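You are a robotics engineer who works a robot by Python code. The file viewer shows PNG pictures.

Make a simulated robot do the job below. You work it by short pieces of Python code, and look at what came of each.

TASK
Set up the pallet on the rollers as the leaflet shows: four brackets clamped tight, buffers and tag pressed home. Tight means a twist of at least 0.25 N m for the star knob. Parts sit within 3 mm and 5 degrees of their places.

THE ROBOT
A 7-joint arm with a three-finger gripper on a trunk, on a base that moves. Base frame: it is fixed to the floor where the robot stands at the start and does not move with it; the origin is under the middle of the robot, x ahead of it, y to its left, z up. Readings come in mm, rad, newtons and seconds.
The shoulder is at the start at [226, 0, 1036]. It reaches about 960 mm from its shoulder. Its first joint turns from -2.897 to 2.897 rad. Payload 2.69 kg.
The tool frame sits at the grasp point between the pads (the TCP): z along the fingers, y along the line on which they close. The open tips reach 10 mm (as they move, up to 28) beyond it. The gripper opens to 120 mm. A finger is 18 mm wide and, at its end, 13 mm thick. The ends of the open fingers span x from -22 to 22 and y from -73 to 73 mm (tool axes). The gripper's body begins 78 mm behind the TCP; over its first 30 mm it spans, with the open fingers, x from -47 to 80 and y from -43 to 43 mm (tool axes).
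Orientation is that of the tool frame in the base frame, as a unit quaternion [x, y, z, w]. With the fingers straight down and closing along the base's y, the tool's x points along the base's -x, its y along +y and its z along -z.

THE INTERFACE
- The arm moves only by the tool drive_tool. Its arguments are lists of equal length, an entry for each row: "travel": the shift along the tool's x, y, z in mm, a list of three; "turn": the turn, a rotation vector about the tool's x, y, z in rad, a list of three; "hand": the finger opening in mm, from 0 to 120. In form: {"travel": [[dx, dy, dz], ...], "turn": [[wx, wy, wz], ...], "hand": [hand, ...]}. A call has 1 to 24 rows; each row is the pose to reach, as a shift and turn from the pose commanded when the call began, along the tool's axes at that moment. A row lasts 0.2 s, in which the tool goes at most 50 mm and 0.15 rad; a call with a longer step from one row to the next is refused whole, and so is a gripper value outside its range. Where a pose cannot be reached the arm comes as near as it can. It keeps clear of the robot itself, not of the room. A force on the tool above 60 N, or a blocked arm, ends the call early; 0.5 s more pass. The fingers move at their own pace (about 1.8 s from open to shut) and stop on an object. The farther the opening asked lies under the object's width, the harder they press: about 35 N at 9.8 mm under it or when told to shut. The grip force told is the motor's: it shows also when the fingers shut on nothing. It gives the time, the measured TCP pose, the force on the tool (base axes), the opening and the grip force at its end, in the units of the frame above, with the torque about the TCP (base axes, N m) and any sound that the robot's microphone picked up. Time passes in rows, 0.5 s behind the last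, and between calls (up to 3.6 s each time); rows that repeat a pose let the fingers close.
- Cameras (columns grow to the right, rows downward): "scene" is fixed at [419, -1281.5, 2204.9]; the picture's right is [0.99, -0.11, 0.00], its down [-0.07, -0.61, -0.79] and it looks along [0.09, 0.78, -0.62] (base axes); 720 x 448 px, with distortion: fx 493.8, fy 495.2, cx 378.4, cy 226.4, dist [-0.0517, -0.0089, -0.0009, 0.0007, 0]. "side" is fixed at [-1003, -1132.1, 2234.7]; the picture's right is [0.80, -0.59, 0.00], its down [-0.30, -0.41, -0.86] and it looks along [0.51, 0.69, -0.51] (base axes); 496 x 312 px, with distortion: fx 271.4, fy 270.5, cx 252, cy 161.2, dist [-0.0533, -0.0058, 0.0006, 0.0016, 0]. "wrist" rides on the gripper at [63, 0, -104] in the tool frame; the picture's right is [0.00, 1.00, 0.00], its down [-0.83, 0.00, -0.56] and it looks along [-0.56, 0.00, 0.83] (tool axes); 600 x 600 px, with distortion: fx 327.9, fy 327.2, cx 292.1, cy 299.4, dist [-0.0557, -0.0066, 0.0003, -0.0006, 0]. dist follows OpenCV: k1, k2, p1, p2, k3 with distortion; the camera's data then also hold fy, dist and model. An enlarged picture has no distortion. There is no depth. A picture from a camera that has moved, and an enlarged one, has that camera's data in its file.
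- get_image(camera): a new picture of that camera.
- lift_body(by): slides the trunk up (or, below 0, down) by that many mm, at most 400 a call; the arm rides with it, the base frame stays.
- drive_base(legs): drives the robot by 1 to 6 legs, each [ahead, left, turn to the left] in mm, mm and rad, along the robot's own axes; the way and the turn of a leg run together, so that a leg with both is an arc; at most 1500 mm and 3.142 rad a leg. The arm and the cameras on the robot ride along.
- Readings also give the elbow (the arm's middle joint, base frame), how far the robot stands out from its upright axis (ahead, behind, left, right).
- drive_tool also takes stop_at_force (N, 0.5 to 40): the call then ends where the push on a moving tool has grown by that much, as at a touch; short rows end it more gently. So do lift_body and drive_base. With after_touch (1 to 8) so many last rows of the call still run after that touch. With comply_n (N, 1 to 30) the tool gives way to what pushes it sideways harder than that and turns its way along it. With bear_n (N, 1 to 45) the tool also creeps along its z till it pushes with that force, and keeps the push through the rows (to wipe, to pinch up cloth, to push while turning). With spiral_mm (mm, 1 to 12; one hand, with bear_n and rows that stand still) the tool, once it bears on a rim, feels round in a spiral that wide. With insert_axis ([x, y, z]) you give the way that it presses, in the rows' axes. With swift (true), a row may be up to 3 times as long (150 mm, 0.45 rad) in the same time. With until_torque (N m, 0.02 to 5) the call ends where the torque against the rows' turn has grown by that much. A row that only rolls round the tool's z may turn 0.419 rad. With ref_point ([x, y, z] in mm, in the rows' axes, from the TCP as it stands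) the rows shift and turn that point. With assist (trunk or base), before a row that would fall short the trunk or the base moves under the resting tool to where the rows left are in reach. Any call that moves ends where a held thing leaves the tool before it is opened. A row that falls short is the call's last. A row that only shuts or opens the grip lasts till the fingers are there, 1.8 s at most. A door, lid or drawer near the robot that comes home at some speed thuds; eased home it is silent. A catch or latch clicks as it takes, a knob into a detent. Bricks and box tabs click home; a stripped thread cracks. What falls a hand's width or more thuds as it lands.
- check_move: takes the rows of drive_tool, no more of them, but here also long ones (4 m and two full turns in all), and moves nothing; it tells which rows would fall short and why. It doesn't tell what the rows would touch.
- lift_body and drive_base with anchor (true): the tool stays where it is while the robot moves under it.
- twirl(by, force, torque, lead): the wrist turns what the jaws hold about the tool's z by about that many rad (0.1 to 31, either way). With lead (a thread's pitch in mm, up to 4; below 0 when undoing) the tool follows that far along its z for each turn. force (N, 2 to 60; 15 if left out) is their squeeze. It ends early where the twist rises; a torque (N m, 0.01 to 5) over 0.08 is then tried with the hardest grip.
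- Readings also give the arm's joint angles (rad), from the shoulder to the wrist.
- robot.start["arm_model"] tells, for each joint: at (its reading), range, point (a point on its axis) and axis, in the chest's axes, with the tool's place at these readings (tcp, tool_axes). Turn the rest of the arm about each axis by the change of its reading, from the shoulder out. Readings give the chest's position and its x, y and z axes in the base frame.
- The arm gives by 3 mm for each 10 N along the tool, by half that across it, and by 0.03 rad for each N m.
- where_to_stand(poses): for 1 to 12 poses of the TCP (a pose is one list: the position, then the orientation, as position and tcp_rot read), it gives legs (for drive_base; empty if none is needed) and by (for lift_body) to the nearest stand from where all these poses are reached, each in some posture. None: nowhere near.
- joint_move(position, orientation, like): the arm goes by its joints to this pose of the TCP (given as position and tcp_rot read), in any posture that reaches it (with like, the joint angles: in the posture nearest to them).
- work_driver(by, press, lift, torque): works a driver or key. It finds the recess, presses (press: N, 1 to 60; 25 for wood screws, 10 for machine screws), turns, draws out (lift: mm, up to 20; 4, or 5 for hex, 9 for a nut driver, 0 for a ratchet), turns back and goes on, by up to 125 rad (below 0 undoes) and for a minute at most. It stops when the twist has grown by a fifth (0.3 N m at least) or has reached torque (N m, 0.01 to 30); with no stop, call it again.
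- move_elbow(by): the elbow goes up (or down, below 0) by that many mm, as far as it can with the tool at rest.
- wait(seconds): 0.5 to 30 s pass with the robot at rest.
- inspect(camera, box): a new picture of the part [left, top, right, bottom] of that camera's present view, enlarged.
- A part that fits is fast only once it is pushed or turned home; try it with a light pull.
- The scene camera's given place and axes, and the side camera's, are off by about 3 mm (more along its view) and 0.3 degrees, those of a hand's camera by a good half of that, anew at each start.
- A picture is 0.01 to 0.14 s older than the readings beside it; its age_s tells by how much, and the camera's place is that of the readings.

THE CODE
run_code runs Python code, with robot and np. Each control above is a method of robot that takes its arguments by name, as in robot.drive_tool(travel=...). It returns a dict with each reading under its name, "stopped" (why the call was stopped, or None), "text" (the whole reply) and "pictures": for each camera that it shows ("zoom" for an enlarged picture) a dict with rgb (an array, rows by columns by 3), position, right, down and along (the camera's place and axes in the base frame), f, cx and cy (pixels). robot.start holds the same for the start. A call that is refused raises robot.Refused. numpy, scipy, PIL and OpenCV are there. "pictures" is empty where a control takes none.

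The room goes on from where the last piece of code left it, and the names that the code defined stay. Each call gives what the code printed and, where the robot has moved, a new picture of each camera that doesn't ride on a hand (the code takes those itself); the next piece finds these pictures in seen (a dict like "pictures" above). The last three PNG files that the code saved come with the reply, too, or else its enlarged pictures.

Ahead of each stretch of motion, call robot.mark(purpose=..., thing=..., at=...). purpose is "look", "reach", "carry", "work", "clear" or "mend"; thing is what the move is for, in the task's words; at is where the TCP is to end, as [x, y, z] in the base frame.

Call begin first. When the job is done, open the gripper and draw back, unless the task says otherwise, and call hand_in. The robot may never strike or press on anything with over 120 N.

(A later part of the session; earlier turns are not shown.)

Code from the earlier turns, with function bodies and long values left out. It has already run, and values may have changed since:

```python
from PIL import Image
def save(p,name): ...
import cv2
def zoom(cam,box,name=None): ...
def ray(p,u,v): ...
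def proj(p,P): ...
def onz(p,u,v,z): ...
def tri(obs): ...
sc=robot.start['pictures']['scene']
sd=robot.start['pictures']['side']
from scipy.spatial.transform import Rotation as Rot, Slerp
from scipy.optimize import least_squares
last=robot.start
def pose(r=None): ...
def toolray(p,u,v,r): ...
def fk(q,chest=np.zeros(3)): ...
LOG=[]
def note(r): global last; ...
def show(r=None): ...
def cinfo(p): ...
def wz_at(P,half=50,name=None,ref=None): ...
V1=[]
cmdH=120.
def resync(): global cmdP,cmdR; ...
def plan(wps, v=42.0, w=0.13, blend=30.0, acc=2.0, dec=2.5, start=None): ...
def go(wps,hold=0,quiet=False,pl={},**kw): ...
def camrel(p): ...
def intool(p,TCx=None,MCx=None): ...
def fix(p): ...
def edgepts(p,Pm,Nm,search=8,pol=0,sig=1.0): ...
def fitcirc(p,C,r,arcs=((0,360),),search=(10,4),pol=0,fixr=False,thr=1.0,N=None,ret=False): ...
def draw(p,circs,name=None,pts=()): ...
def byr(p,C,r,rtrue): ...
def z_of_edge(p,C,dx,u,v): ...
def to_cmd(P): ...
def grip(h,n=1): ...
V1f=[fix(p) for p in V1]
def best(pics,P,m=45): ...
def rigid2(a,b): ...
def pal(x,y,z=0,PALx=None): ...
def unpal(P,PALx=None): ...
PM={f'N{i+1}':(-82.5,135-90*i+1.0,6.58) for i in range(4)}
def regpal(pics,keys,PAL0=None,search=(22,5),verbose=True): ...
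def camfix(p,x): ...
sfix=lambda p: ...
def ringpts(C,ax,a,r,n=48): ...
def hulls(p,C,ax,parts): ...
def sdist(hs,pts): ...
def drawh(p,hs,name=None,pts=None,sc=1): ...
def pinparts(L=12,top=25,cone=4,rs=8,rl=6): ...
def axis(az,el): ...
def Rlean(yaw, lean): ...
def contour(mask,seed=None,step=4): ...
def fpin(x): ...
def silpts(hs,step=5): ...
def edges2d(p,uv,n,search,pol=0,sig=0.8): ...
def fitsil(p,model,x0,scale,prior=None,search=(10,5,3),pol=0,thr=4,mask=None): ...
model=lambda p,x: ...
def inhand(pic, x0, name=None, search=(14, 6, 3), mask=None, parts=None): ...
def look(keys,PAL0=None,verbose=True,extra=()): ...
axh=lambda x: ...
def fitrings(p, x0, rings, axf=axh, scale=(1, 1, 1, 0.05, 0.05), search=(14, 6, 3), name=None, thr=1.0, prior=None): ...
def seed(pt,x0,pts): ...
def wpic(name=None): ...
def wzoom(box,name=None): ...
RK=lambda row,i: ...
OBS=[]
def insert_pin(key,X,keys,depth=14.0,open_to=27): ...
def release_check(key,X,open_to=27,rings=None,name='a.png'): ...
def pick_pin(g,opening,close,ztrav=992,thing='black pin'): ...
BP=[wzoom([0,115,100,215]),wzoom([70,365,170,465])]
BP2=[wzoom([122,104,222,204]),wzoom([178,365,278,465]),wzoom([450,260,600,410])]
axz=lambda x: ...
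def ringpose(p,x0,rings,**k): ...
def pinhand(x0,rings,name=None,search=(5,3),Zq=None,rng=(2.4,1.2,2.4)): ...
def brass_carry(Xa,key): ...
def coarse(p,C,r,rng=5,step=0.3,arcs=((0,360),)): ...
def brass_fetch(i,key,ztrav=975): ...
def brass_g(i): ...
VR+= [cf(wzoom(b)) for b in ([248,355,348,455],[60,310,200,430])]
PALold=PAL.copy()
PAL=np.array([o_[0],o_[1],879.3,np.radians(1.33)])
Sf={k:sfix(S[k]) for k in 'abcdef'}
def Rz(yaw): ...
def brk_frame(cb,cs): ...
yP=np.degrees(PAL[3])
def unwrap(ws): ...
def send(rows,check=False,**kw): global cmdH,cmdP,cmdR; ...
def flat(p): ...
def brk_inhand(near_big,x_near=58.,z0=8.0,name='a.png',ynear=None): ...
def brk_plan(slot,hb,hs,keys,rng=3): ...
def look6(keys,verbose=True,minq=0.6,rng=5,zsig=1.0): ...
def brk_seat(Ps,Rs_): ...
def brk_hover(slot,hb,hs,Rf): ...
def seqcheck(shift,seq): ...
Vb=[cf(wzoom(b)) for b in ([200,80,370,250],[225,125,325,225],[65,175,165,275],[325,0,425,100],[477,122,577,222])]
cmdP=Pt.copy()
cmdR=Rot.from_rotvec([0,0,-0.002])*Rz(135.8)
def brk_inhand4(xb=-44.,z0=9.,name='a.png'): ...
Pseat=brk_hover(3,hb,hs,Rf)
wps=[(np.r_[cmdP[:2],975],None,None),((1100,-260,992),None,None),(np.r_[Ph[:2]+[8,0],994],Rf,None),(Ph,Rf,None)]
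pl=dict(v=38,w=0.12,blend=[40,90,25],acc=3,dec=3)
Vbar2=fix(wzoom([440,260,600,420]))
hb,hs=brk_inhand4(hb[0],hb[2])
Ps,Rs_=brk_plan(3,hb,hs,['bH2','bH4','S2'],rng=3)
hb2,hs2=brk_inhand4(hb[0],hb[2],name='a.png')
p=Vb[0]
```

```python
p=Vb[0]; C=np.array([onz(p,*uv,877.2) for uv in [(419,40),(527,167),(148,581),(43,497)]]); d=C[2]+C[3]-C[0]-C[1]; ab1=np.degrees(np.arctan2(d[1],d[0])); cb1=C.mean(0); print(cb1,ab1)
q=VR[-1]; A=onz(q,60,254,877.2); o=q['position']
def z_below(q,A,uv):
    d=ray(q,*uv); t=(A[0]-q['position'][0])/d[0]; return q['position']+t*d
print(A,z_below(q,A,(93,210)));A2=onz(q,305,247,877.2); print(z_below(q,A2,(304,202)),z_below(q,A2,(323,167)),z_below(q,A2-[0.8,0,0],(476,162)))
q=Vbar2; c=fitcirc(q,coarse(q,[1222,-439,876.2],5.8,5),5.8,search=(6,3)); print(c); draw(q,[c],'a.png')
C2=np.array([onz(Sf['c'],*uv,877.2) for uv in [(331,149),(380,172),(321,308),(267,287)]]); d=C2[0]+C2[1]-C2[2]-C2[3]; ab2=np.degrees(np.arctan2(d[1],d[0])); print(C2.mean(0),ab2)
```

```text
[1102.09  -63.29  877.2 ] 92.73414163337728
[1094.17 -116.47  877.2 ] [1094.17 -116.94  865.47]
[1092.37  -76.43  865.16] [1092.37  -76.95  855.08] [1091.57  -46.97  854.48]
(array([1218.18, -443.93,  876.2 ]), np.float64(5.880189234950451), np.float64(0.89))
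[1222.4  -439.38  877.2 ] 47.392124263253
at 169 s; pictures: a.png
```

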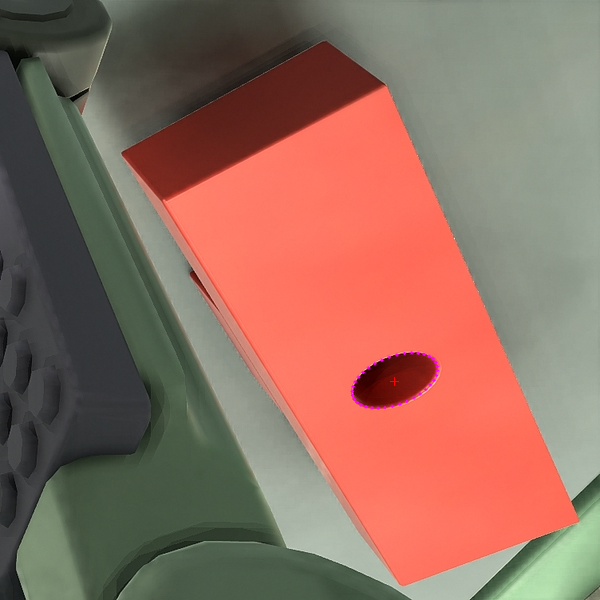

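```python
AC=zoom('side',[410,160,496,240]); print(AC['rgb'].shape)
for z in (1080,1120,1160): print(z,onz(Sf['c'],696,142,z))
print(tri([(sfix(sc),661,358),(sd,437,167)]))
gb=np.array([1220.5,-441,898.0])
wps=[(np.r_[cmdP[:2],990],None,None),(gb+[0,0,75],Rz(47.4),46),(gb,Rz(47.4),46)]
rows=plan(wps,blend=[30,40],dec=3.5,w=0.148,v=46); print(len(rows),send(rows[:24],check=True))
```

```text
(312, 496, 3)
1080 [1299.47 -541.16 1080.  ]
1120 [1268.08 -567.68 1120.  ]
1160 [1236.69 -594.2  1160.  ]
(array([1276.66, -558.33, 1101.74]), [array([0.1, 0.8]), array([-0.2, -0.2])])
22 every row is in reach
at 169 s; pictures: scene, side, 470_zoom.png
```

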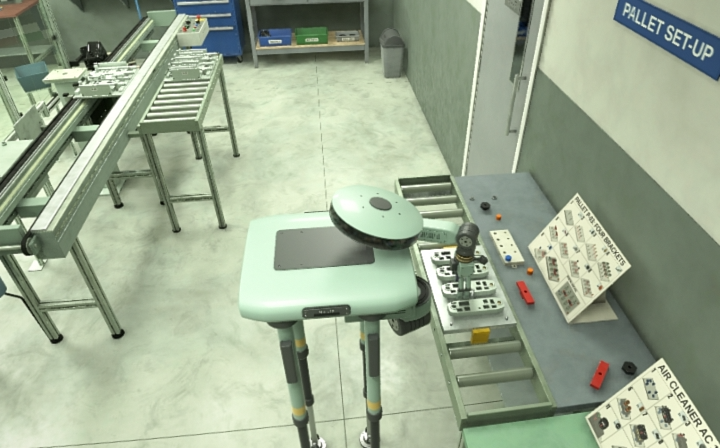

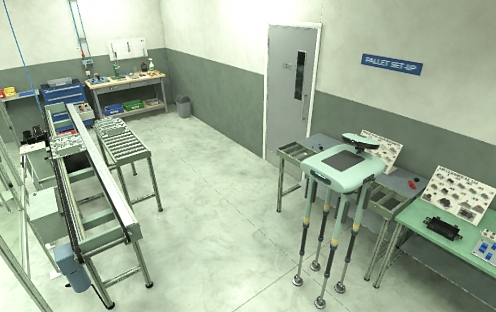

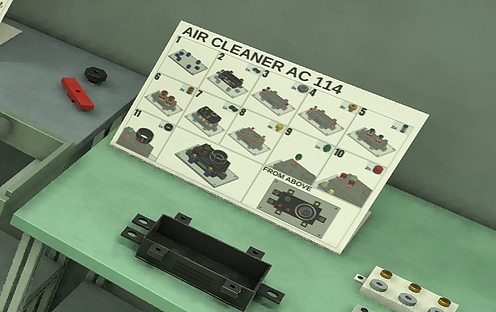

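```python
robot.mark(purpose='reach',thing='clamp bar',at=gb.tolist())
rows+=[rows[-1],(gb,Rz(47.4),22)]
r=send(rows); show(); print(r.get('mean force'),r['elbow'])
Wq=wpic('b.png'); Zq=wzoom([232,190,352,310],'a.png'); Vk2=fix(wzoom([0,150,200,350],'c.png'))
```

```text
t 174.6 pos [1220.5 -440.5  899.6] ypr [47.54  0.21 -0.09] F [-1.0, -0.1, -0.3] T [0.0, 0.0, -0.01] w 27.6 ff 21.5 stop None q [-0.314, 1.712, 1.494, 1.21, 1.461, 1.693, 1.408]
[-0.12, -0.03, -0.26] [971.0, -182.0, 1088.7]
at 175 s; pictures: scene, side, b.png, a.png, c.png
```

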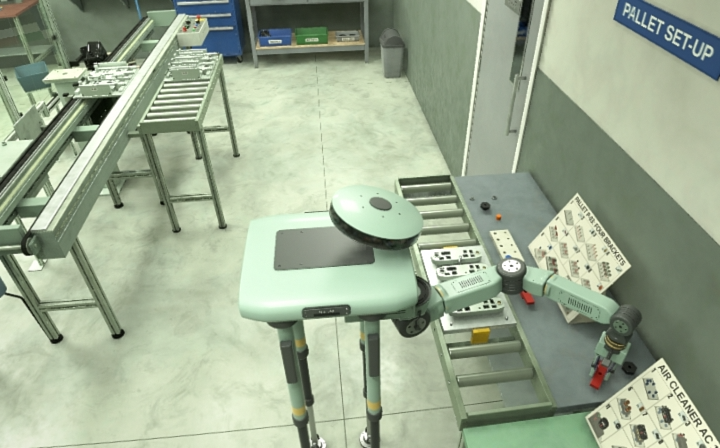

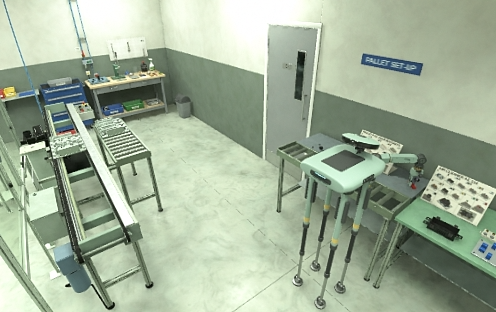

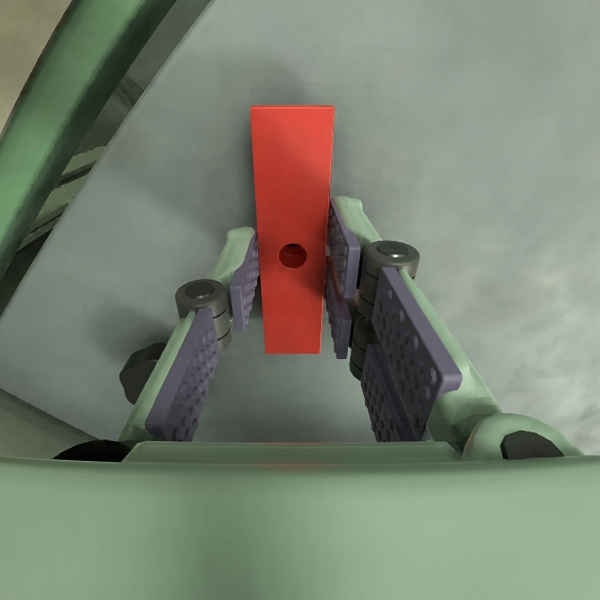

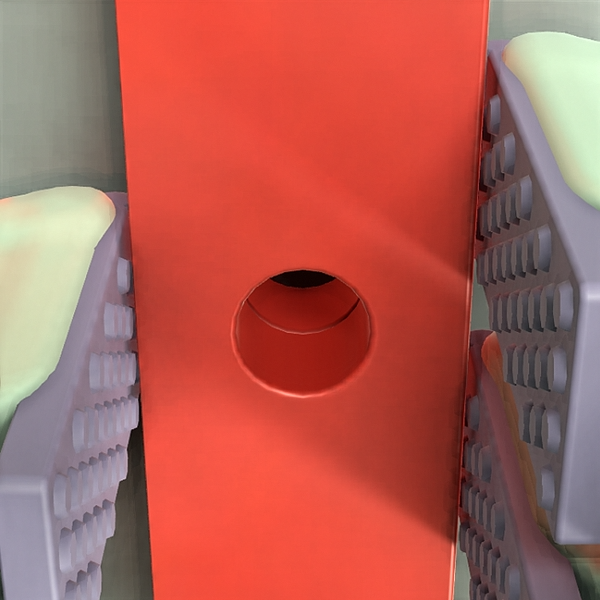

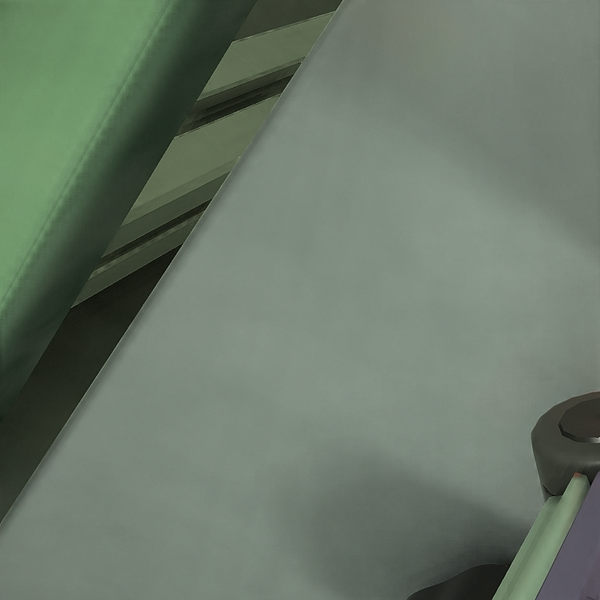

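```python
def bar_inhand(x0=(0,0,21,0,0),name='a.png'):
    pics=[intool(wzoom(b)) for b in ([237,85,347,195],[237,265,347,375],[237,200,347,310])]
    def fr(x):
        Rr=Rot.from_euler('zy',[x[3],x[4]]); return np.array(x[:3]),Rr.apply([1,0,0]),Rr.apply([0,1,0])
    def mdl(p,x):
        C,e,l=fr(x); return [cv2.convexHull(proj(p,np.array([C+a*55*e+b*14*l for a,b in((1,1),(1,-1),(-1,-1),(-1,1))])).astype(np.float32))[:,0,:].astype(float)]
    x=np.array(x0,float); sc=np.array([1,1,1,.01,.01])
    for s_ in (45,10,4):
        qs=[]
        for p in pics[:2]:
            red=dict(p); rgb=p['rgb'].astype(float); red['rgb']=np.repeat(np.clip(rgb[...,:1]-rgb[...,1:2],0,100),3,2)*2
            uv,n=silpts(mdl(p,x)); q,m=edges2d(red,uv,n,s_,-1); qs.append(q[m>8])
        x1=x.copy(); f=lambda y:np.r_[np.concatenate([sdist(mdl(p,x1+y*sc),q) for p,q in zip(pics,qs)]),(x1[4]+y[4]*sc[4])/0.01]
        jac=lambda y:np.stack([(f(y+0.02*e)-f(y-0.02*e))/0.04 for e in np.eye(5)],1)
        s=least_squares(f,np.zeros(5),jac=jac,loss='soft_l1'); x=x1+s.x*sc
    fl=flat(pics[2]); c=fitcirc(fl,x[:3]*[-1,1,-1],5.8,search=(8,3))
    print('  bar',x[:3],np.degrees(x[3:]),np.median(np.abs(s.fun)).round(2),'hole',c[0]*[-1,1,-1],c[1:])
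    if name: Image.fromarray(np.hstack([drawh(p,mdl(p,x),None,q) for p,q in zip(pics,qs)]+[draw(fl,[c])])).save(name)
    return x
xb=bar_inhand()
Vk2=fix(wzoom([95,320,195,420]))
Rf=Rz(yP+90); st=pal(*PM['S2'][:2],61.2)
Ph=st+[0,0,22+9]-Rf.apply(xb[:3]); print(Ph)
wps=[(np.r_[cmdP[:2],965],None,None),(Ph+[25,-25,8],Rf,None),(Ph,Rf,None)]
pl=dict(v=40,w=0.12,blend=[35,25],acc=3,dec=3)
rows=plan(wps,**pl); print(len(rows),send(rows[:24],check=True))
```

```text
bar [ 0.22 -0.08 20.8 ] [-0.33 -0.69] 0.24 hole [-0.27 -0.09 20.8 ] (np.float64(5.7560204325491), np.float64(0.96))
[888.81 -90.59 992.3 ]
17 every row is in reach
at 175 s; pictures: scene, side, a.png
```

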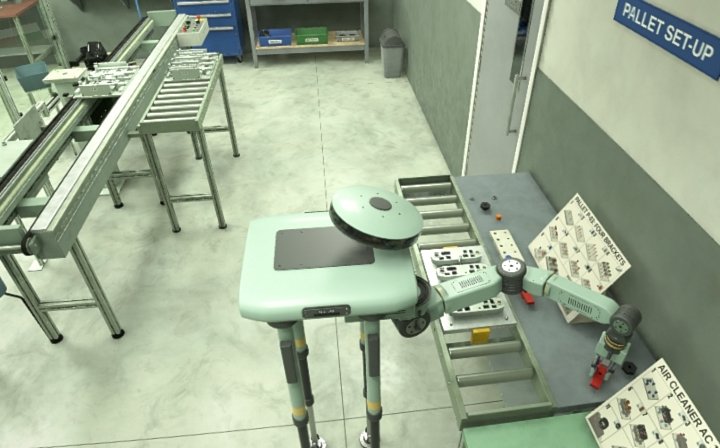

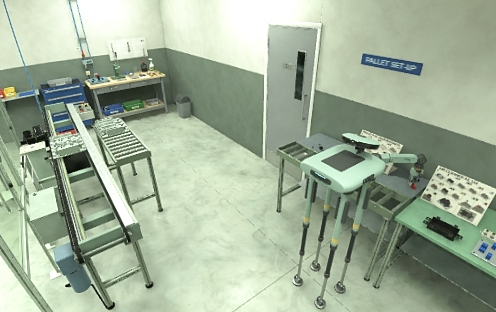

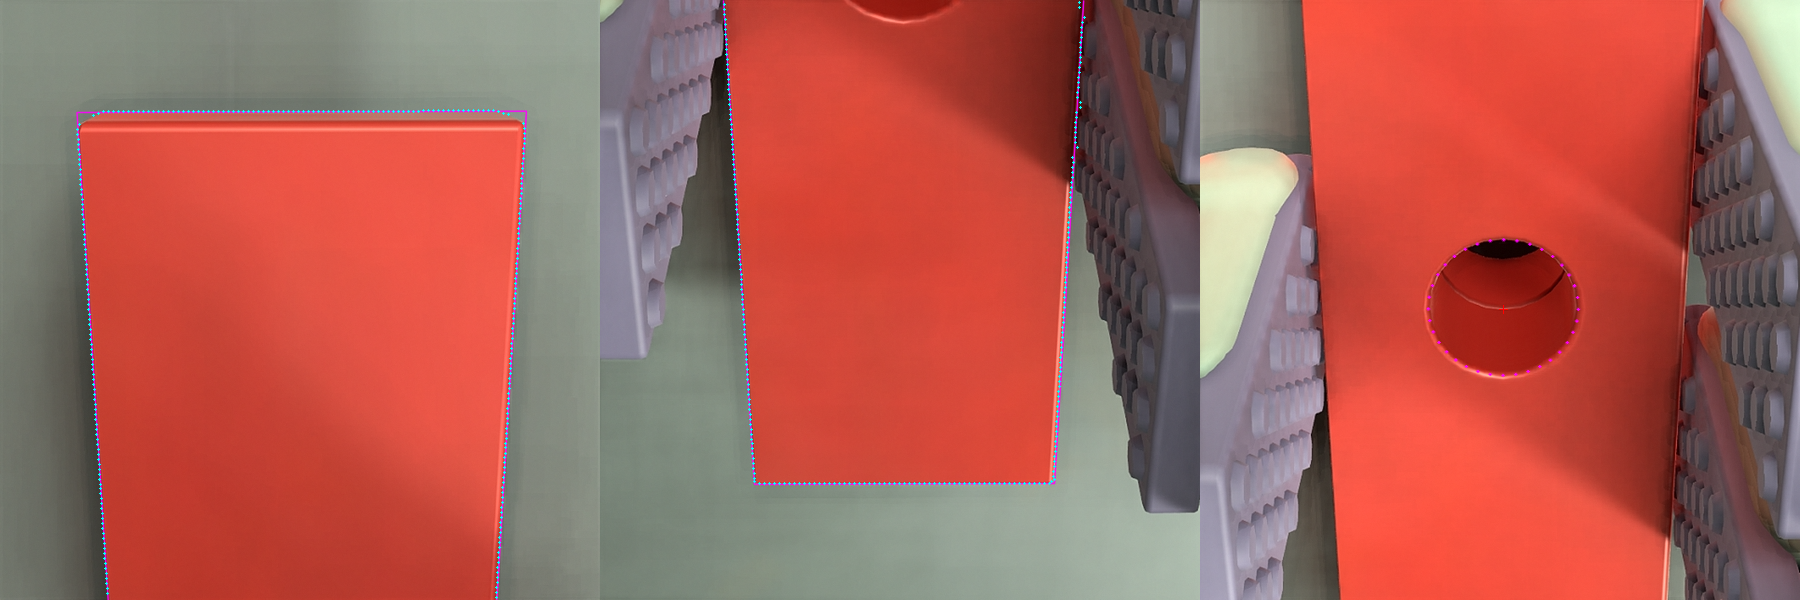

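```python
def bar_inhand(x0=(0,0,21,0,0),name='a.png'):
    pics=[intool(wzoom(b)) for b in ([237,85,347,195],[237,265,347,375],[237,200,347,310])]
    def fr(x):
        Rr=Rot.from_euler('zy',[x[3],x[4]]); return np.array(x[:3]),Rr.apply([1,0,0]),Rr.apply([0,1,0]),Rr.apply([0,0,1])
    def mdl(p,x):
        C,e,l,dn=fr(x); return [cv2.convexHull(proj(p,np.array([C+a*55*e+b*14*l+c*dn for c in (0.2,11.8) for a,b in((1,1),(1,-1),(-1,-1),(-1,1))])).astype(np.float32))[:,0,:].astype(float)]
    x=np.array(x0,float); sc=np.array([1,1,1,.01,.01])
    for s_ in (45,10,4):
        qs=[]
        for p in pics[:2]:
            red=dict(p); rgb=p['rgb'].astype(float); red['rgb']=np.repeat(np.clip((rgb[...,:1]-rgb[...,1:2])/(rgb[...,:1]+10),0,0.4),3,2)*500
            uv,n=silpts(mdl(p,x)); q,m=edges2d(red,uv,n,s_,-1); qs.append(q[m>8])
        x1=x.copy(); f=lambda y:np.r_[np.concatenate([sdist(mdl(p,x1+y*sc),q) for p,q in zip(pics,qs)]),(x1[4]+y[4]*sc[4])/0.003]
        jac=lambda y:np.stack([(f(y+0.02*e)-f(y-0.02*e))/0.04 for e in np.eye(5)],1)
        s=least_squares(f,np.zeros(5),jac=jac,loss='soft_l1'); x=x1+s.x*sc
    fl=flat(pics[2]); c=fitcirc(fl,x[:3]*[-1,1,-1],5.8,search=(8,3))
    print('  bar',x[:3],np.degrees(x[3:]),np.median(np.abs(s.fun)).round(2),'hole',c[0]*[-1,1,-1],c[1:])
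    if name: Image.fromarray(np.hstack([drawh(p,mdl(p,x),None,q) for p,q in zip(pics,qs)]+[draw(fl,[c])])).save(name)
    return x
xb=bar_inhand(name=None)
for i in (3,4): PM[f'bS{i}']=(*PM[f'F{i}'][:2],7.05,32.5)
robot.mark(purpose='carry',thing='clamp bar',at=(Ph-[0,0,50]).tolist())
go(wps,pl=pl,hold=1); print(last['elbow'])
Wq=wpic('b.png'); xb=bar_inhand(xb)
Pt,Rt,cf=look6(['bB4','bS4','bH4','bB3','bS3','S1','bF','bB2','bS2'],rng=3)
```

```text
bar [-0.23 -0.11 20.52] [-0.32 -0.19] 0.24 hole [-0.13 -0.1  20.52] (np.float64(5.736837861123531), np.float64(0.98))
t 178.6 pos [887.2 -91.9 994.7] ypr [91.46  0.24 -0.08] F [-0.2, 0.6, -1.0] T [-0.02, 0.04, 0.02] w 27.6 ff 21.5 stop None q [-1.777, 1.845, 1.072, 2.262, 1.033, 1.759, 0.946]
   meas-cmd [-1.61 -1.31  2.4 ] [-4.46  4.22  2.25] rows 18
    ["joints allow a turn about the tool's z of: [2.094, -0.349]"]
[582.5, 83.9, 1146.8]
  bar [-0.23 -0.09 20.75] [-0.31 -0.35] 0.23 hole [-0.36  0.05 20.75] (np.float64(5.924501640157612), np.float64(0.96))
   bB4 [2.56 0.86 0.  ] 8.89 0.99 
   bS4 [1.37 1.2  0.  ] 6.87 1.0 
   bH4 [2.05 1.23 0.  ] 3.93 1.0 
   bB3 [2.5  1.12 0.  ] 9.23 0.43 skip
   bS3 [1.14 1.22 0.  ] 6.91 1.0 
   bB2 [ 1.26 -2.01  0.  ] 9.32 0.32 skip
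   bS2 [-3.18  2.08  0.  ] 6.95 0.36 skip
  true-cmd [-1.83 -1.2   0.91] read-cmd [-1.61 -1.31  2.4 ] rot-read [-0.19  0.12 -2.45] rot-cmd [-3.12  3.64 -1.17] res [ 0.5  0.3 -0.3  0.5  0.3  0.  -0.6 -0.7]
at 179 s; pictures: scene, side, b.png, a.png
```

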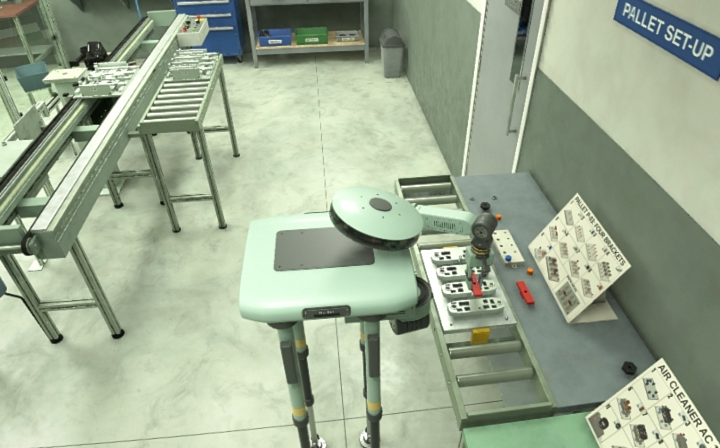

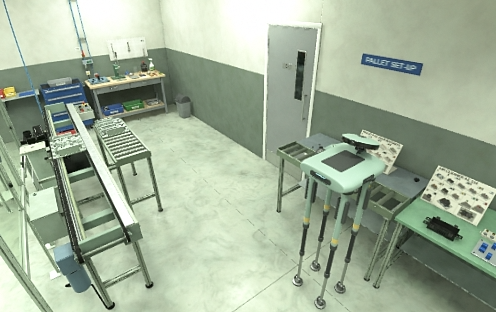

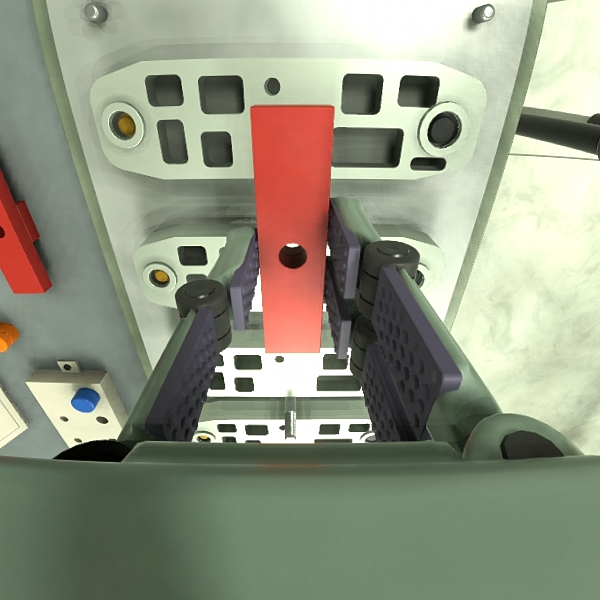

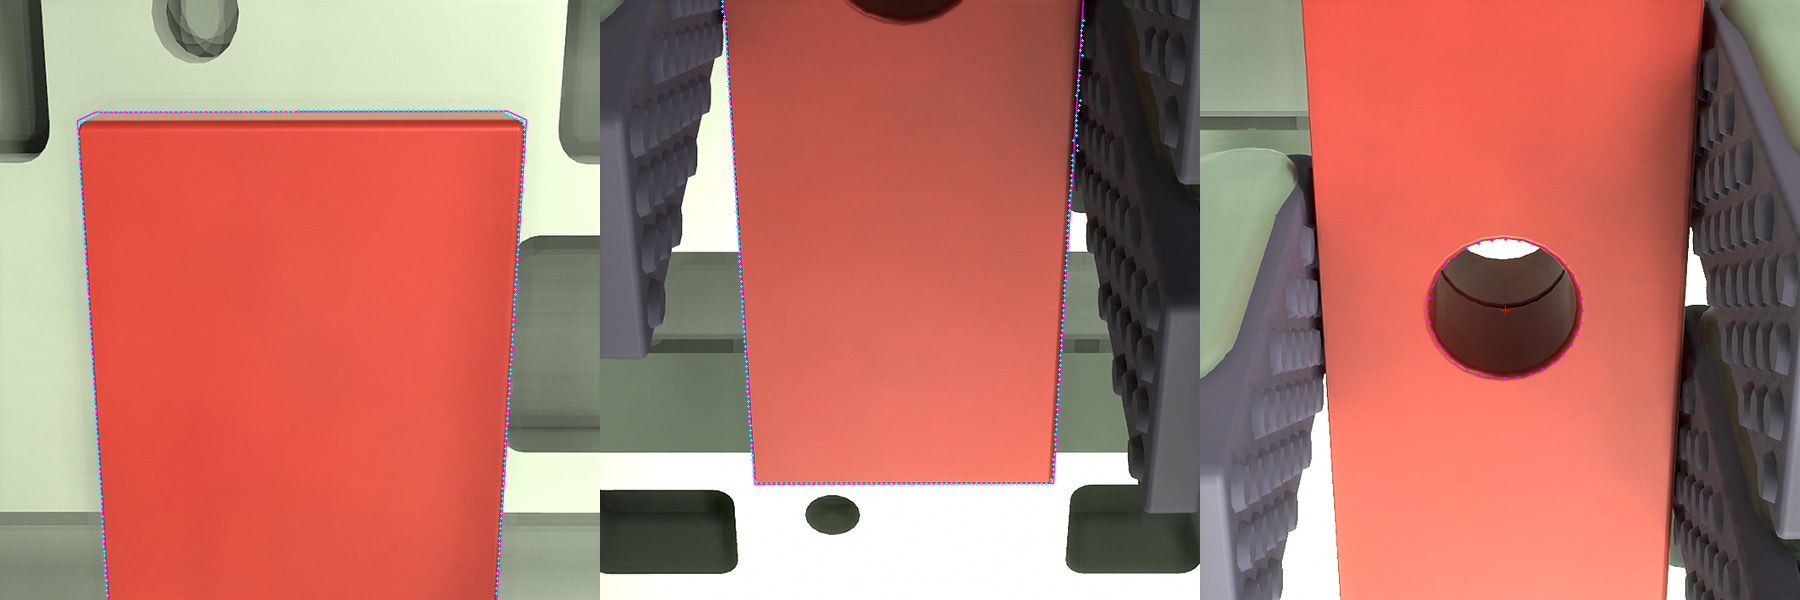

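```python
def fromobs(k,pic):
    O_=OBS[k]; p=O_['obs'][0][1]; x=O_['x']; T=O_['cmd'][0]; Rr=Rot.from_rotvec(x[3:]); q=dict(pic)
    q['position']=T+x[:3]+Rr.apply(np.array(p['position'])-T)
    for a in ('right','down','along'): q[a]=Rr.apply(p[a])
    return q
print([[o[0] for o in O_['obs']] for O_ in OBS[:4]])
q=fromobs(2,BP2[0]); c=fitcirc(q,coarse(q,pal(-101.6,-190,12,PALold),2.85,2),2.85,search=(4,3)); print('near buffer pin',unpal(c[0],PALold),c[1:])
cb=fitcirc(q,coarse(q,pal(-101.6,-190,0,PALold),4,1.5,arcs=((60,200),)),4,arcs=((60,200),),search=(4,3)); print('foot',unpal(cb[0],PALold),cb[1:]); i1=draw(q,[c,cb])
q=fromobs(2,BP2[2]); print(proj(q,pal(-2.1,-91,61.2,PALold)),proj(q,pal(-2.1,-91,0,PALold)))
q0=fromobs(1,BP[0]); c0=fitcirc(q0,coarse(q0,pal(-101.6,-190,0,PALold),4,1.5,arcs=((30,170),)),4,arcs=((30,170),),search=(4,3)); print('foot',unpal(c0[0],PALold),c0[1:])
# studs in the first overview
ims=[i1]
P0=np.array([889.87,-0.32,879.5,np.radians(1.5408)])
for v in (89,-91):
    p=best(V1f,pal(-2.1,v,30,P0)); ct_=fitcirc(p,coarse(p,pal(-2.1,v,61.2,P0),4,2),4,search=(4,3)); 
    arcs=((150,270),) if v>0 else ((70,190),)
    cb=fitcirc(p,coarse(p,pal(-2.1,v,0,P0),5,1.5,arcs=arcs),5,arcs=arcs,search=(3,2),fixr=True); print(v,unpal(ct_[0],P0),ct_[1:],unpal(cb[0],P0),cb[1:]); ims.append(draw(p,[ct_,cb]))
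Image.fromarray(np.hstack(ims)).save('a.png')
```

```text
[['N2', 'N3', 'T', 'F2'], ['N3', 'N4', 'F1', 'F3'], ['N4', 'F2', 'F4'], ['F4', 'F3']]
near buffer pin [-103.18 -189.07   12.  ] (np.float64(2.8354368412033333), np.float64(0.94))
foot [-101.5  -190.34    0.  ] (np.float64(4.951329241241115), np.float64(0.94))
[-253.09  458.46] [-326.63  207.94]
foot [-102.42 -190.06    0.  ] (np.float64(4.002310990671764), np.float64(1.0))
89 [-1.9  89.06 61.2 ] (np.float64(4.172161743898126), np.float64(0.71)) [-2.26 89.    0.  ] (5, np.float64(1.0))
-91 [ -2.13 -91.42  61.2 ] (np.float64(3.9627022438988653), np.float64(0.9)) [ -2.31 -91.25   0.  ] (5, np.float64(1.0))
at 179 s; pictures: a.png
```

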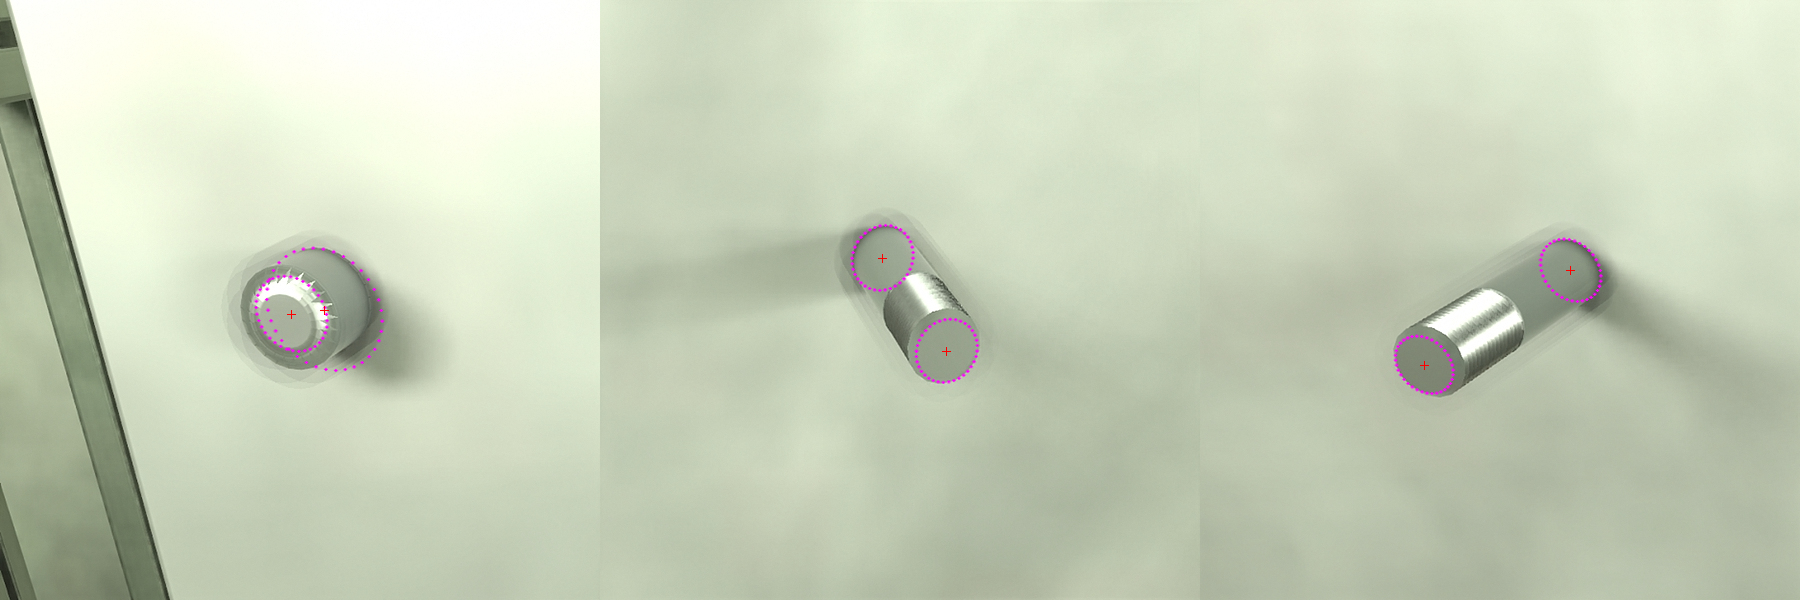

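```python
PM['S1']=(-2.45,89.0,4.07,61.3); PM['S2']=(-2.45,-91.05,4.07,61.3); PM['bF']=(97.5,-190.0,2.9,12.0); PM['bN']=(-102.5,-190.0,2.9,12.0)
def bar_seat(key,xb,Pt,Rt):
    ax=Rt*Rot.from_euler('zy',[xb[3],xb[4]]); e=ax.apply([1,0,0]); dn=ax.apply([0,0,1])
    dth=(PAL[3]-np.pi/2)-np.arctan2(e[1],e[0]); dth=(dth+np.pi/2)%np.pi-np.pi/2
    Rc=Rot.from_rotvec([0,0,dth])*Rot.from_rotvec(np.cross(dn,[0,0,-1.]))
    hole=Pt+Rc.apply(Rt.apply(xb[:3])); tgt=pal(*PM[key][:2],30+12)
    d=tgt-hole; print('  move',d,'turn',np.degrees(Rc.as_rotvec()))
    Ps=cmdP+d; Rs_=Rc*cmdR
    rows=plan([(Ps+[0,0,44],Rs_,None),(Ps+[0,0,-0.8],Rs_,None)],v=5,blend=1.5,acc=1,dec=1.5); rows+=[rows[-1]]
    r=send(rows,stop_at_force=8); show(); print('  above seat',pose()[0][2]-Ps[2]); return Ps
Ps=bar_seat('S2',xb,Pt,Rt)
Zq=wzoom([232,190,352,310],'a.png'); SZ=zoom('scene',[430,260,510,320],'c.png')
```

```text
move [  1.48   0.88 -51.16] turn [-0.34 -0.22 -0.24]
t 181.1 pos [888.5 -89.4 958.3] ypr [91.46 -0.17 -0.48] F [-0.7, 0.0, 0.4] T [-0.01, 0.04, 0.01] w 27.6 ff 21.2 stop stopped in row 10: the force on the tool changed by as much as was asked; the commanded pose now lies on the row's line, as far along as the tool got q [-1.789, 1.794, 1.155, 2.314, 1.117, 1.703, 0.944]
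  above seat 17.164672021465435
at 181 s; pictures: scene, side, a.png, c.png
```

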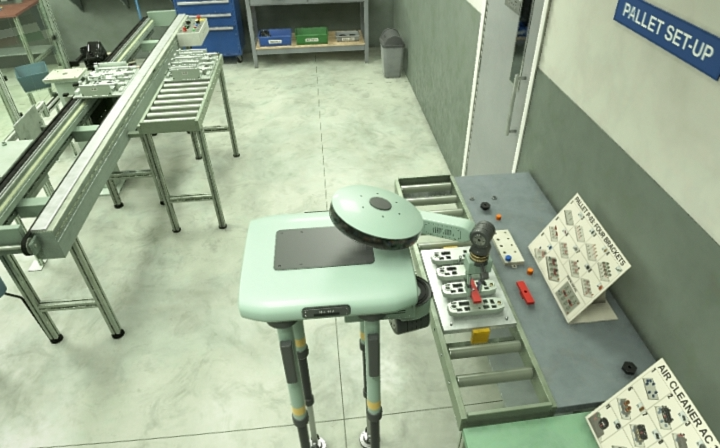

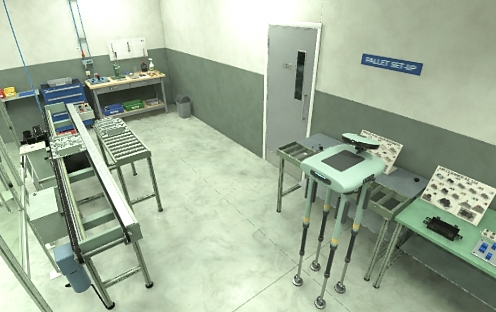

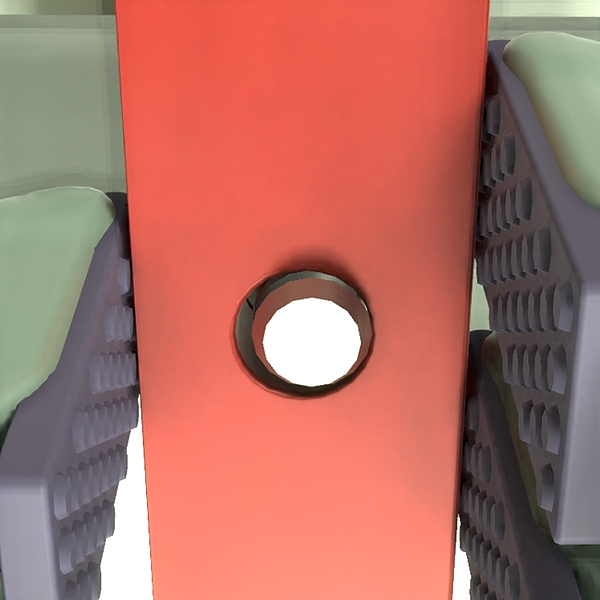

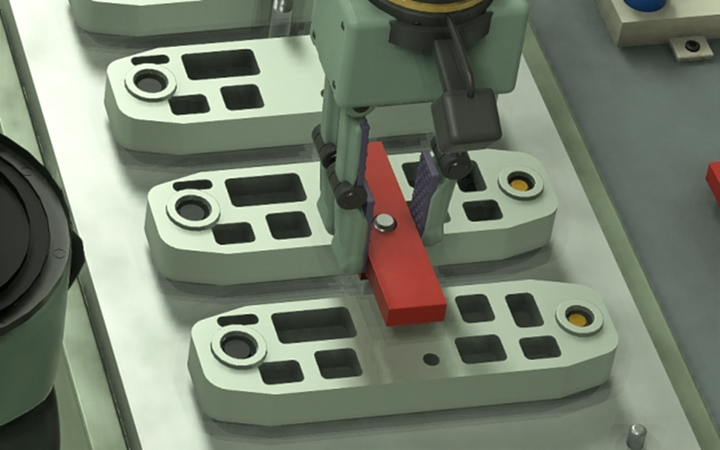

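```python
def send(rows,check=False,**kw):
    global cmdP,cmdR,cmdH
    t=[cmdR.inv().apply(P-cmdP).tolist() for P,R,h in rows]; w=unwrap([(cmdR.inv()*R).as_rotvec() for P,R,h in rows]); hh=[float(h) for P,R,h in rows]
    if check: return robot.check_move(travel=t,turn=w,hand=hh)['text']
    P0=cmdP.copy(); R0_=cmdR
    r=note(robot.drive_tool(travel=t,turn=w,hand=hh,**kw))
    cmdH=hh[-1]
    if r['stopped'] and "row's line" in r['stopped']:
        import re
        k=int(re.search(r'row (\d+)',r['stopped']).group(1))-1; cmdH=hh[k]
        A=rows[k-1][0] if k>0 else P0; B=rows[k][0]; d=B-A; n=np.linalg.norm(d)
        cmdP=np.array(B,float) if n<1e-6 else A+d*((pose()[0]-A)@d)/n/n; cmdR=rows[k][1]
    elif r['stopped'] or 'bear_n' in kw or 'comply_n' in kw: resync()
    else: cmdP,cmdR=np.array(rows[-1][0],float),rows[-1][1]
    LOG[-1]['cmd']=(cmdP.copy(),cmdR)
    return r
ax=Rt*Rot.from_euler('zy',[xb[3],xb[4]]); e=ax.apply([1,0,0]); dn=ax.apply([0,0,1]); dth=(PAL[3]-np.pi/2)-np.arctan2(e[1],e[0]); dth=(dth+np.pi/2)%np.pi-np.pi/2
cmdR=Rot.from_rotvec([0,0,dth])*Rot.from_rotvec(np.cross(dn,[0,0,-1.]))*Rf; cmdP=np.r_[Ps[:2],957.5]
xb2=bar_inhand(xb,name=None)
fl=flat(Zq)
for z in (17,18,19,20):
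    c=fitcirc(fl,onz(fl,312,341,-z),4,search=(6,3)); print(z,c[0]*[-1,1,-1],c[1:])
Pt2,Rt2,cf=look6(['bB4','bS4','bH4','bS3'],rng=3,zsig=2)
print('stud in tool from the brackets',Rt2.inv().apply(pal(*PM['S2'][:2],61.3)-Pt2))
```

```text
bar [-0.77 -0.13 20.77] [-0.28  0.04] 0.23 hole [-0.5  -0.03 20.77] (np.float64(5.952249705998388), np.float64(0.94))
17 [ 0.79  0.61 17.  ] (np.float64(3.969917868650799), np.float64(1.0))
18 [ 0.29  0.62 18.  ] (np.float64(4.0028929374029145), np.float64(1.0))
19 [-0.22  0.64 19.  ] (np.float64(4.036214299447848), np.float64(1.0))
20 [-0.72  0.64 20.  ] (np.float64(4.070089678779923), np.float64(1.0))
   bB4 [ 2.43 -0.87  0.  ] 8.93 1.0 
   bS4 [ 1.66 -0.2   0.  ] 6.87 1.0 
   bH4 [ 2.26 -0.35  0.  ] 3.94 1.0 
   bS3 [ 1.16 -0.04  0.  ] 6.92 1.0 
  true-cmd [-1.85  0.41  0.55] read-cmd [-1.8   0.31  0.8 ] rot-read [-0.12  0.12 -4.31] rot-cmd [-7.03  0.42  3.82] res [ 0.1  0.3 -0.2  0.5  0.7  0.  -0.9 -0.9]
stud in tool from the brackets [ 1.33 -0.02 17.46]
at 181 s; pictures: 510_zoom.png, 511_zoom.png, 512_zoom.png
```

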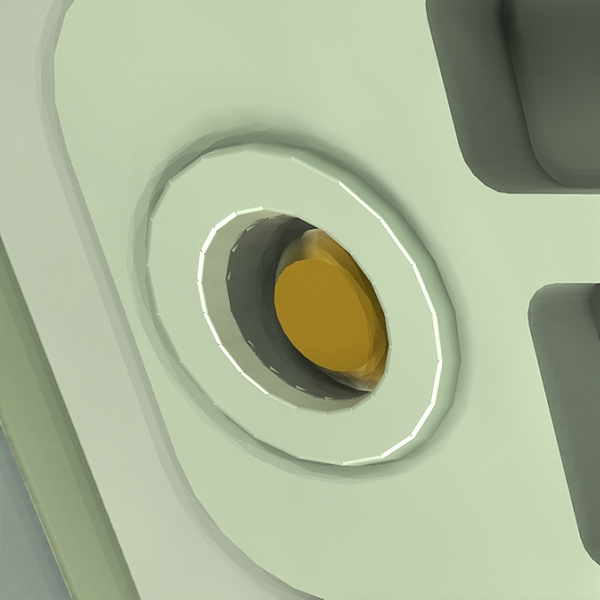

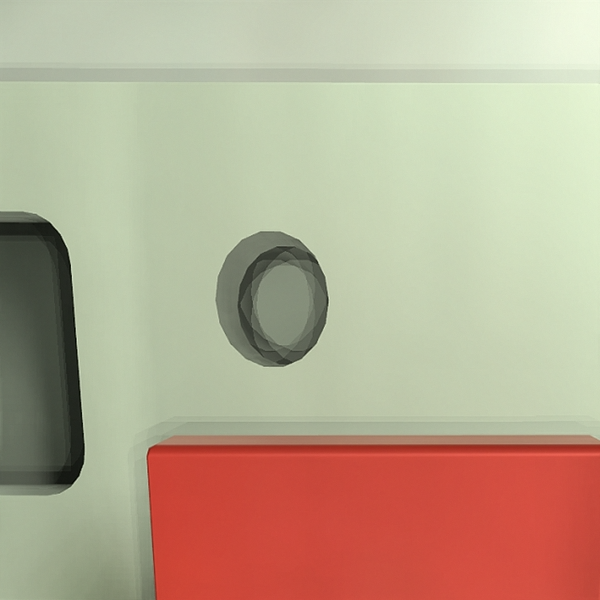

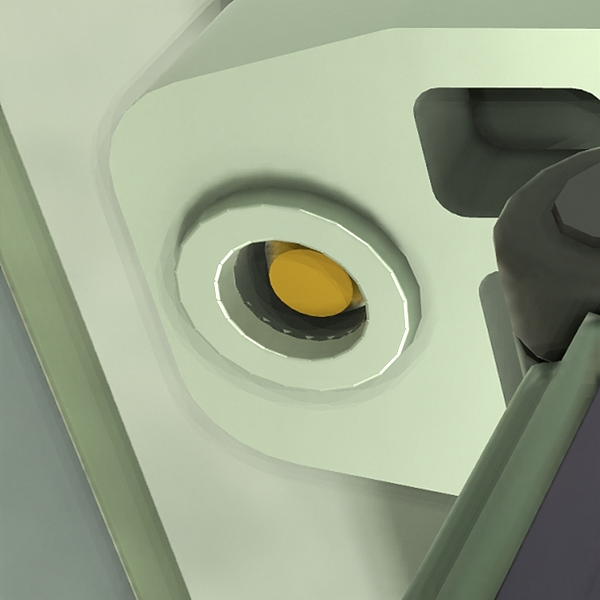

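```python
robot.mark(purpose='carry',thing='clamp bar',at=(cmdP-[0,0,16]).tolist())
P1=cmdP+cmdR.apply([1.0,0.6,0])
rows=[(P1+[0,0,z],cmdR,cmdH) for z in (-1.5,-5.5,-10,-14,-16.8,-16.8)]
r=send(rows,stop_at_force=12); show()
Zq=wzoom([232,210,352,330],'a.png'); xb2=bar_inhand(xb,name=None)
Pt2,Rt2,cf=look6(['bB4','bS4','bH4','bS3'],rng=3,zsig=2,verbose=False); print('bar top over pallet',(Pt2+Rt2.apply(xb2[:3]))[2]-PAL[2])
SZ=zoom('scene',[430,260,510,320],'c.png')
```

```text
t 182.3 pos [889.3 -90.4 957.1] ypr [91.46 -0.17 -0.48] F [-1.0, 0.9, -1.7] T [0.02, 0.02, -0.01] w 27.6 ff 21.4 stop stopped in row 4: the force on the tool changed by as much as was asked; the commanded pose now lies on the row's line, as far along as the tool got q [-1.787, 1.792, 1.155, 2.318, 1.117, 1.703, 0.941]
  bar [-0.83 -0.19 20.42] [-0.19  0.22] 0.21 hole [-0.47 -0.13 20.42] (np.float64(6.013757264504189), np.float64(0.8))
  true-cmd [-1.26  1.31  0.4 ] read-cmd [-0.42  0.32  0.  ] rot-read [-0.17  0.12 -3.58] rot-cmd [-6.04  1.07  3.6 ] res [ 0.1  0.3 -0.2  0.5  0.6  0.  -0.7 -0.9]
bar top over pallet 57.7760866313788
at 182 s; pictures: scene, side, a.png, c.png
```

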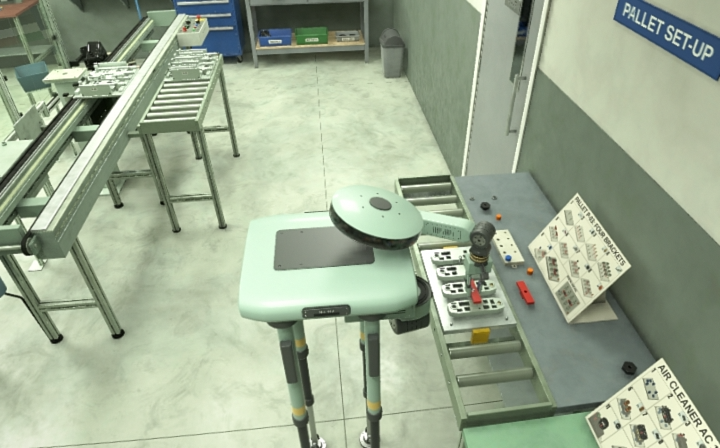

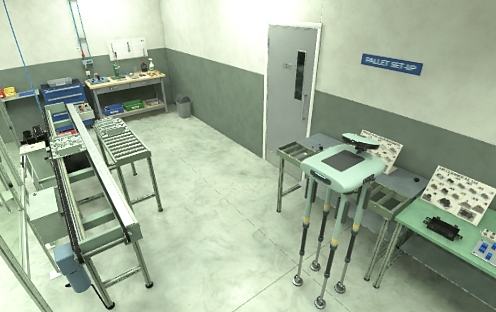

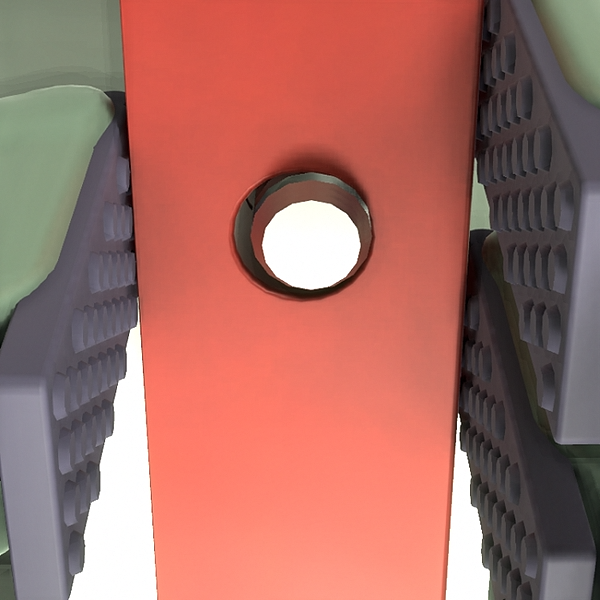

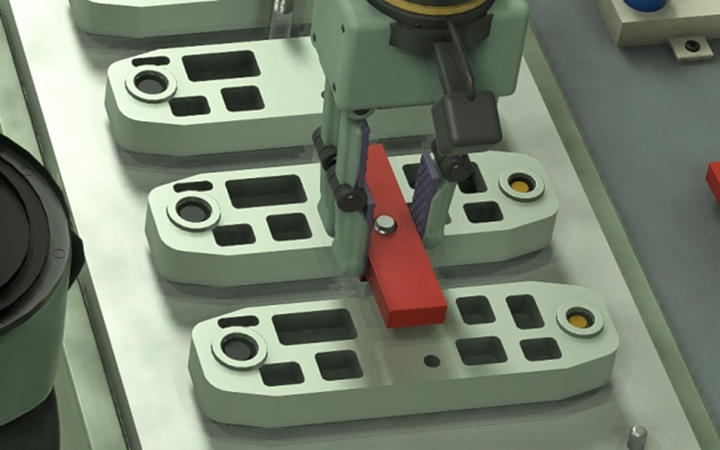

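```python
Zq=wzoom([232,210,352,330]); fl=flat(Zq); c=fitcirc(fl,onz(fl,312,245,-17.0),4,search=(6,3)); st_t=c[0]*[-1,1,-1]; print(st_t,c[1:])
off=np.r_[st_t[:2]-[-0.65,-0.15],0]; print(off)
robot.mark(purpose='mend',thing='clamp bar',at=(cmdP-[0,0,16]).tolist())
P1=cmdP+cmdR.apply(off*0.9)
rows=[(cmdP+[0,0,1.2],cmdR,cmdH)]+[(P1+[0,0,z],cmdR,cmdH) for z in (1.2,0.5,-1.5,-5.5,-10,-14,-16.6,-16.6)]
r=send(rows,stop_at_force=12); show()
Zq=wzoom([232,210,352,330],'a.png'); xb2=bar_inhand(xb,name=None)
Pt2,Rt2,cf=look6(['bB4','bS4','bH4','bS3'],rng=3,zsig=2,verbose=False); print('bar top over pallet',(Pt2+Rt2.apply(xb2[:3]))[2]-PAL[2])
SZ=zoom('scene',[430,260,510,320],'c.png')
```

```text
[ 0.48  0.57 17.  ] (np.float64(3.9785447334972597), np.float64(1.0))
[1.13 0.72 0.  ]
t 184.3 pos [887.4 -92.9 942.1] ypr [91.3  -0.33 -0.32] F [0.4, -1.0, 1.6] T [0.18, -0.04, -0.01] w 27.6 ff 21.2 stop None q [-1.789, 1.775, 1.192, 2.346, 1.157, 1.682, 0.93]
  bar [-0.79 -0.18 20.44] [-0.19  0.08] 0.21 hole [-0.58 -0.16 20.44] (np.float64(6.034333968196697), np.float64(0.93))
  true-cmd [-1.48  1.24  0.91] read-cmd [-1.69 -1.15  1.6 ] rot-read [-0.18  0.18 -3.82] rot-cmd [-3.9  -2.36  2.47] res [ 0.2  0.3 -0.1  0.6  0.5 -0.  -0.8 -1. ]
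bar top over pallet 41.67045172575058
at 184 s; pictures: scene, side, a.png, c.png
```

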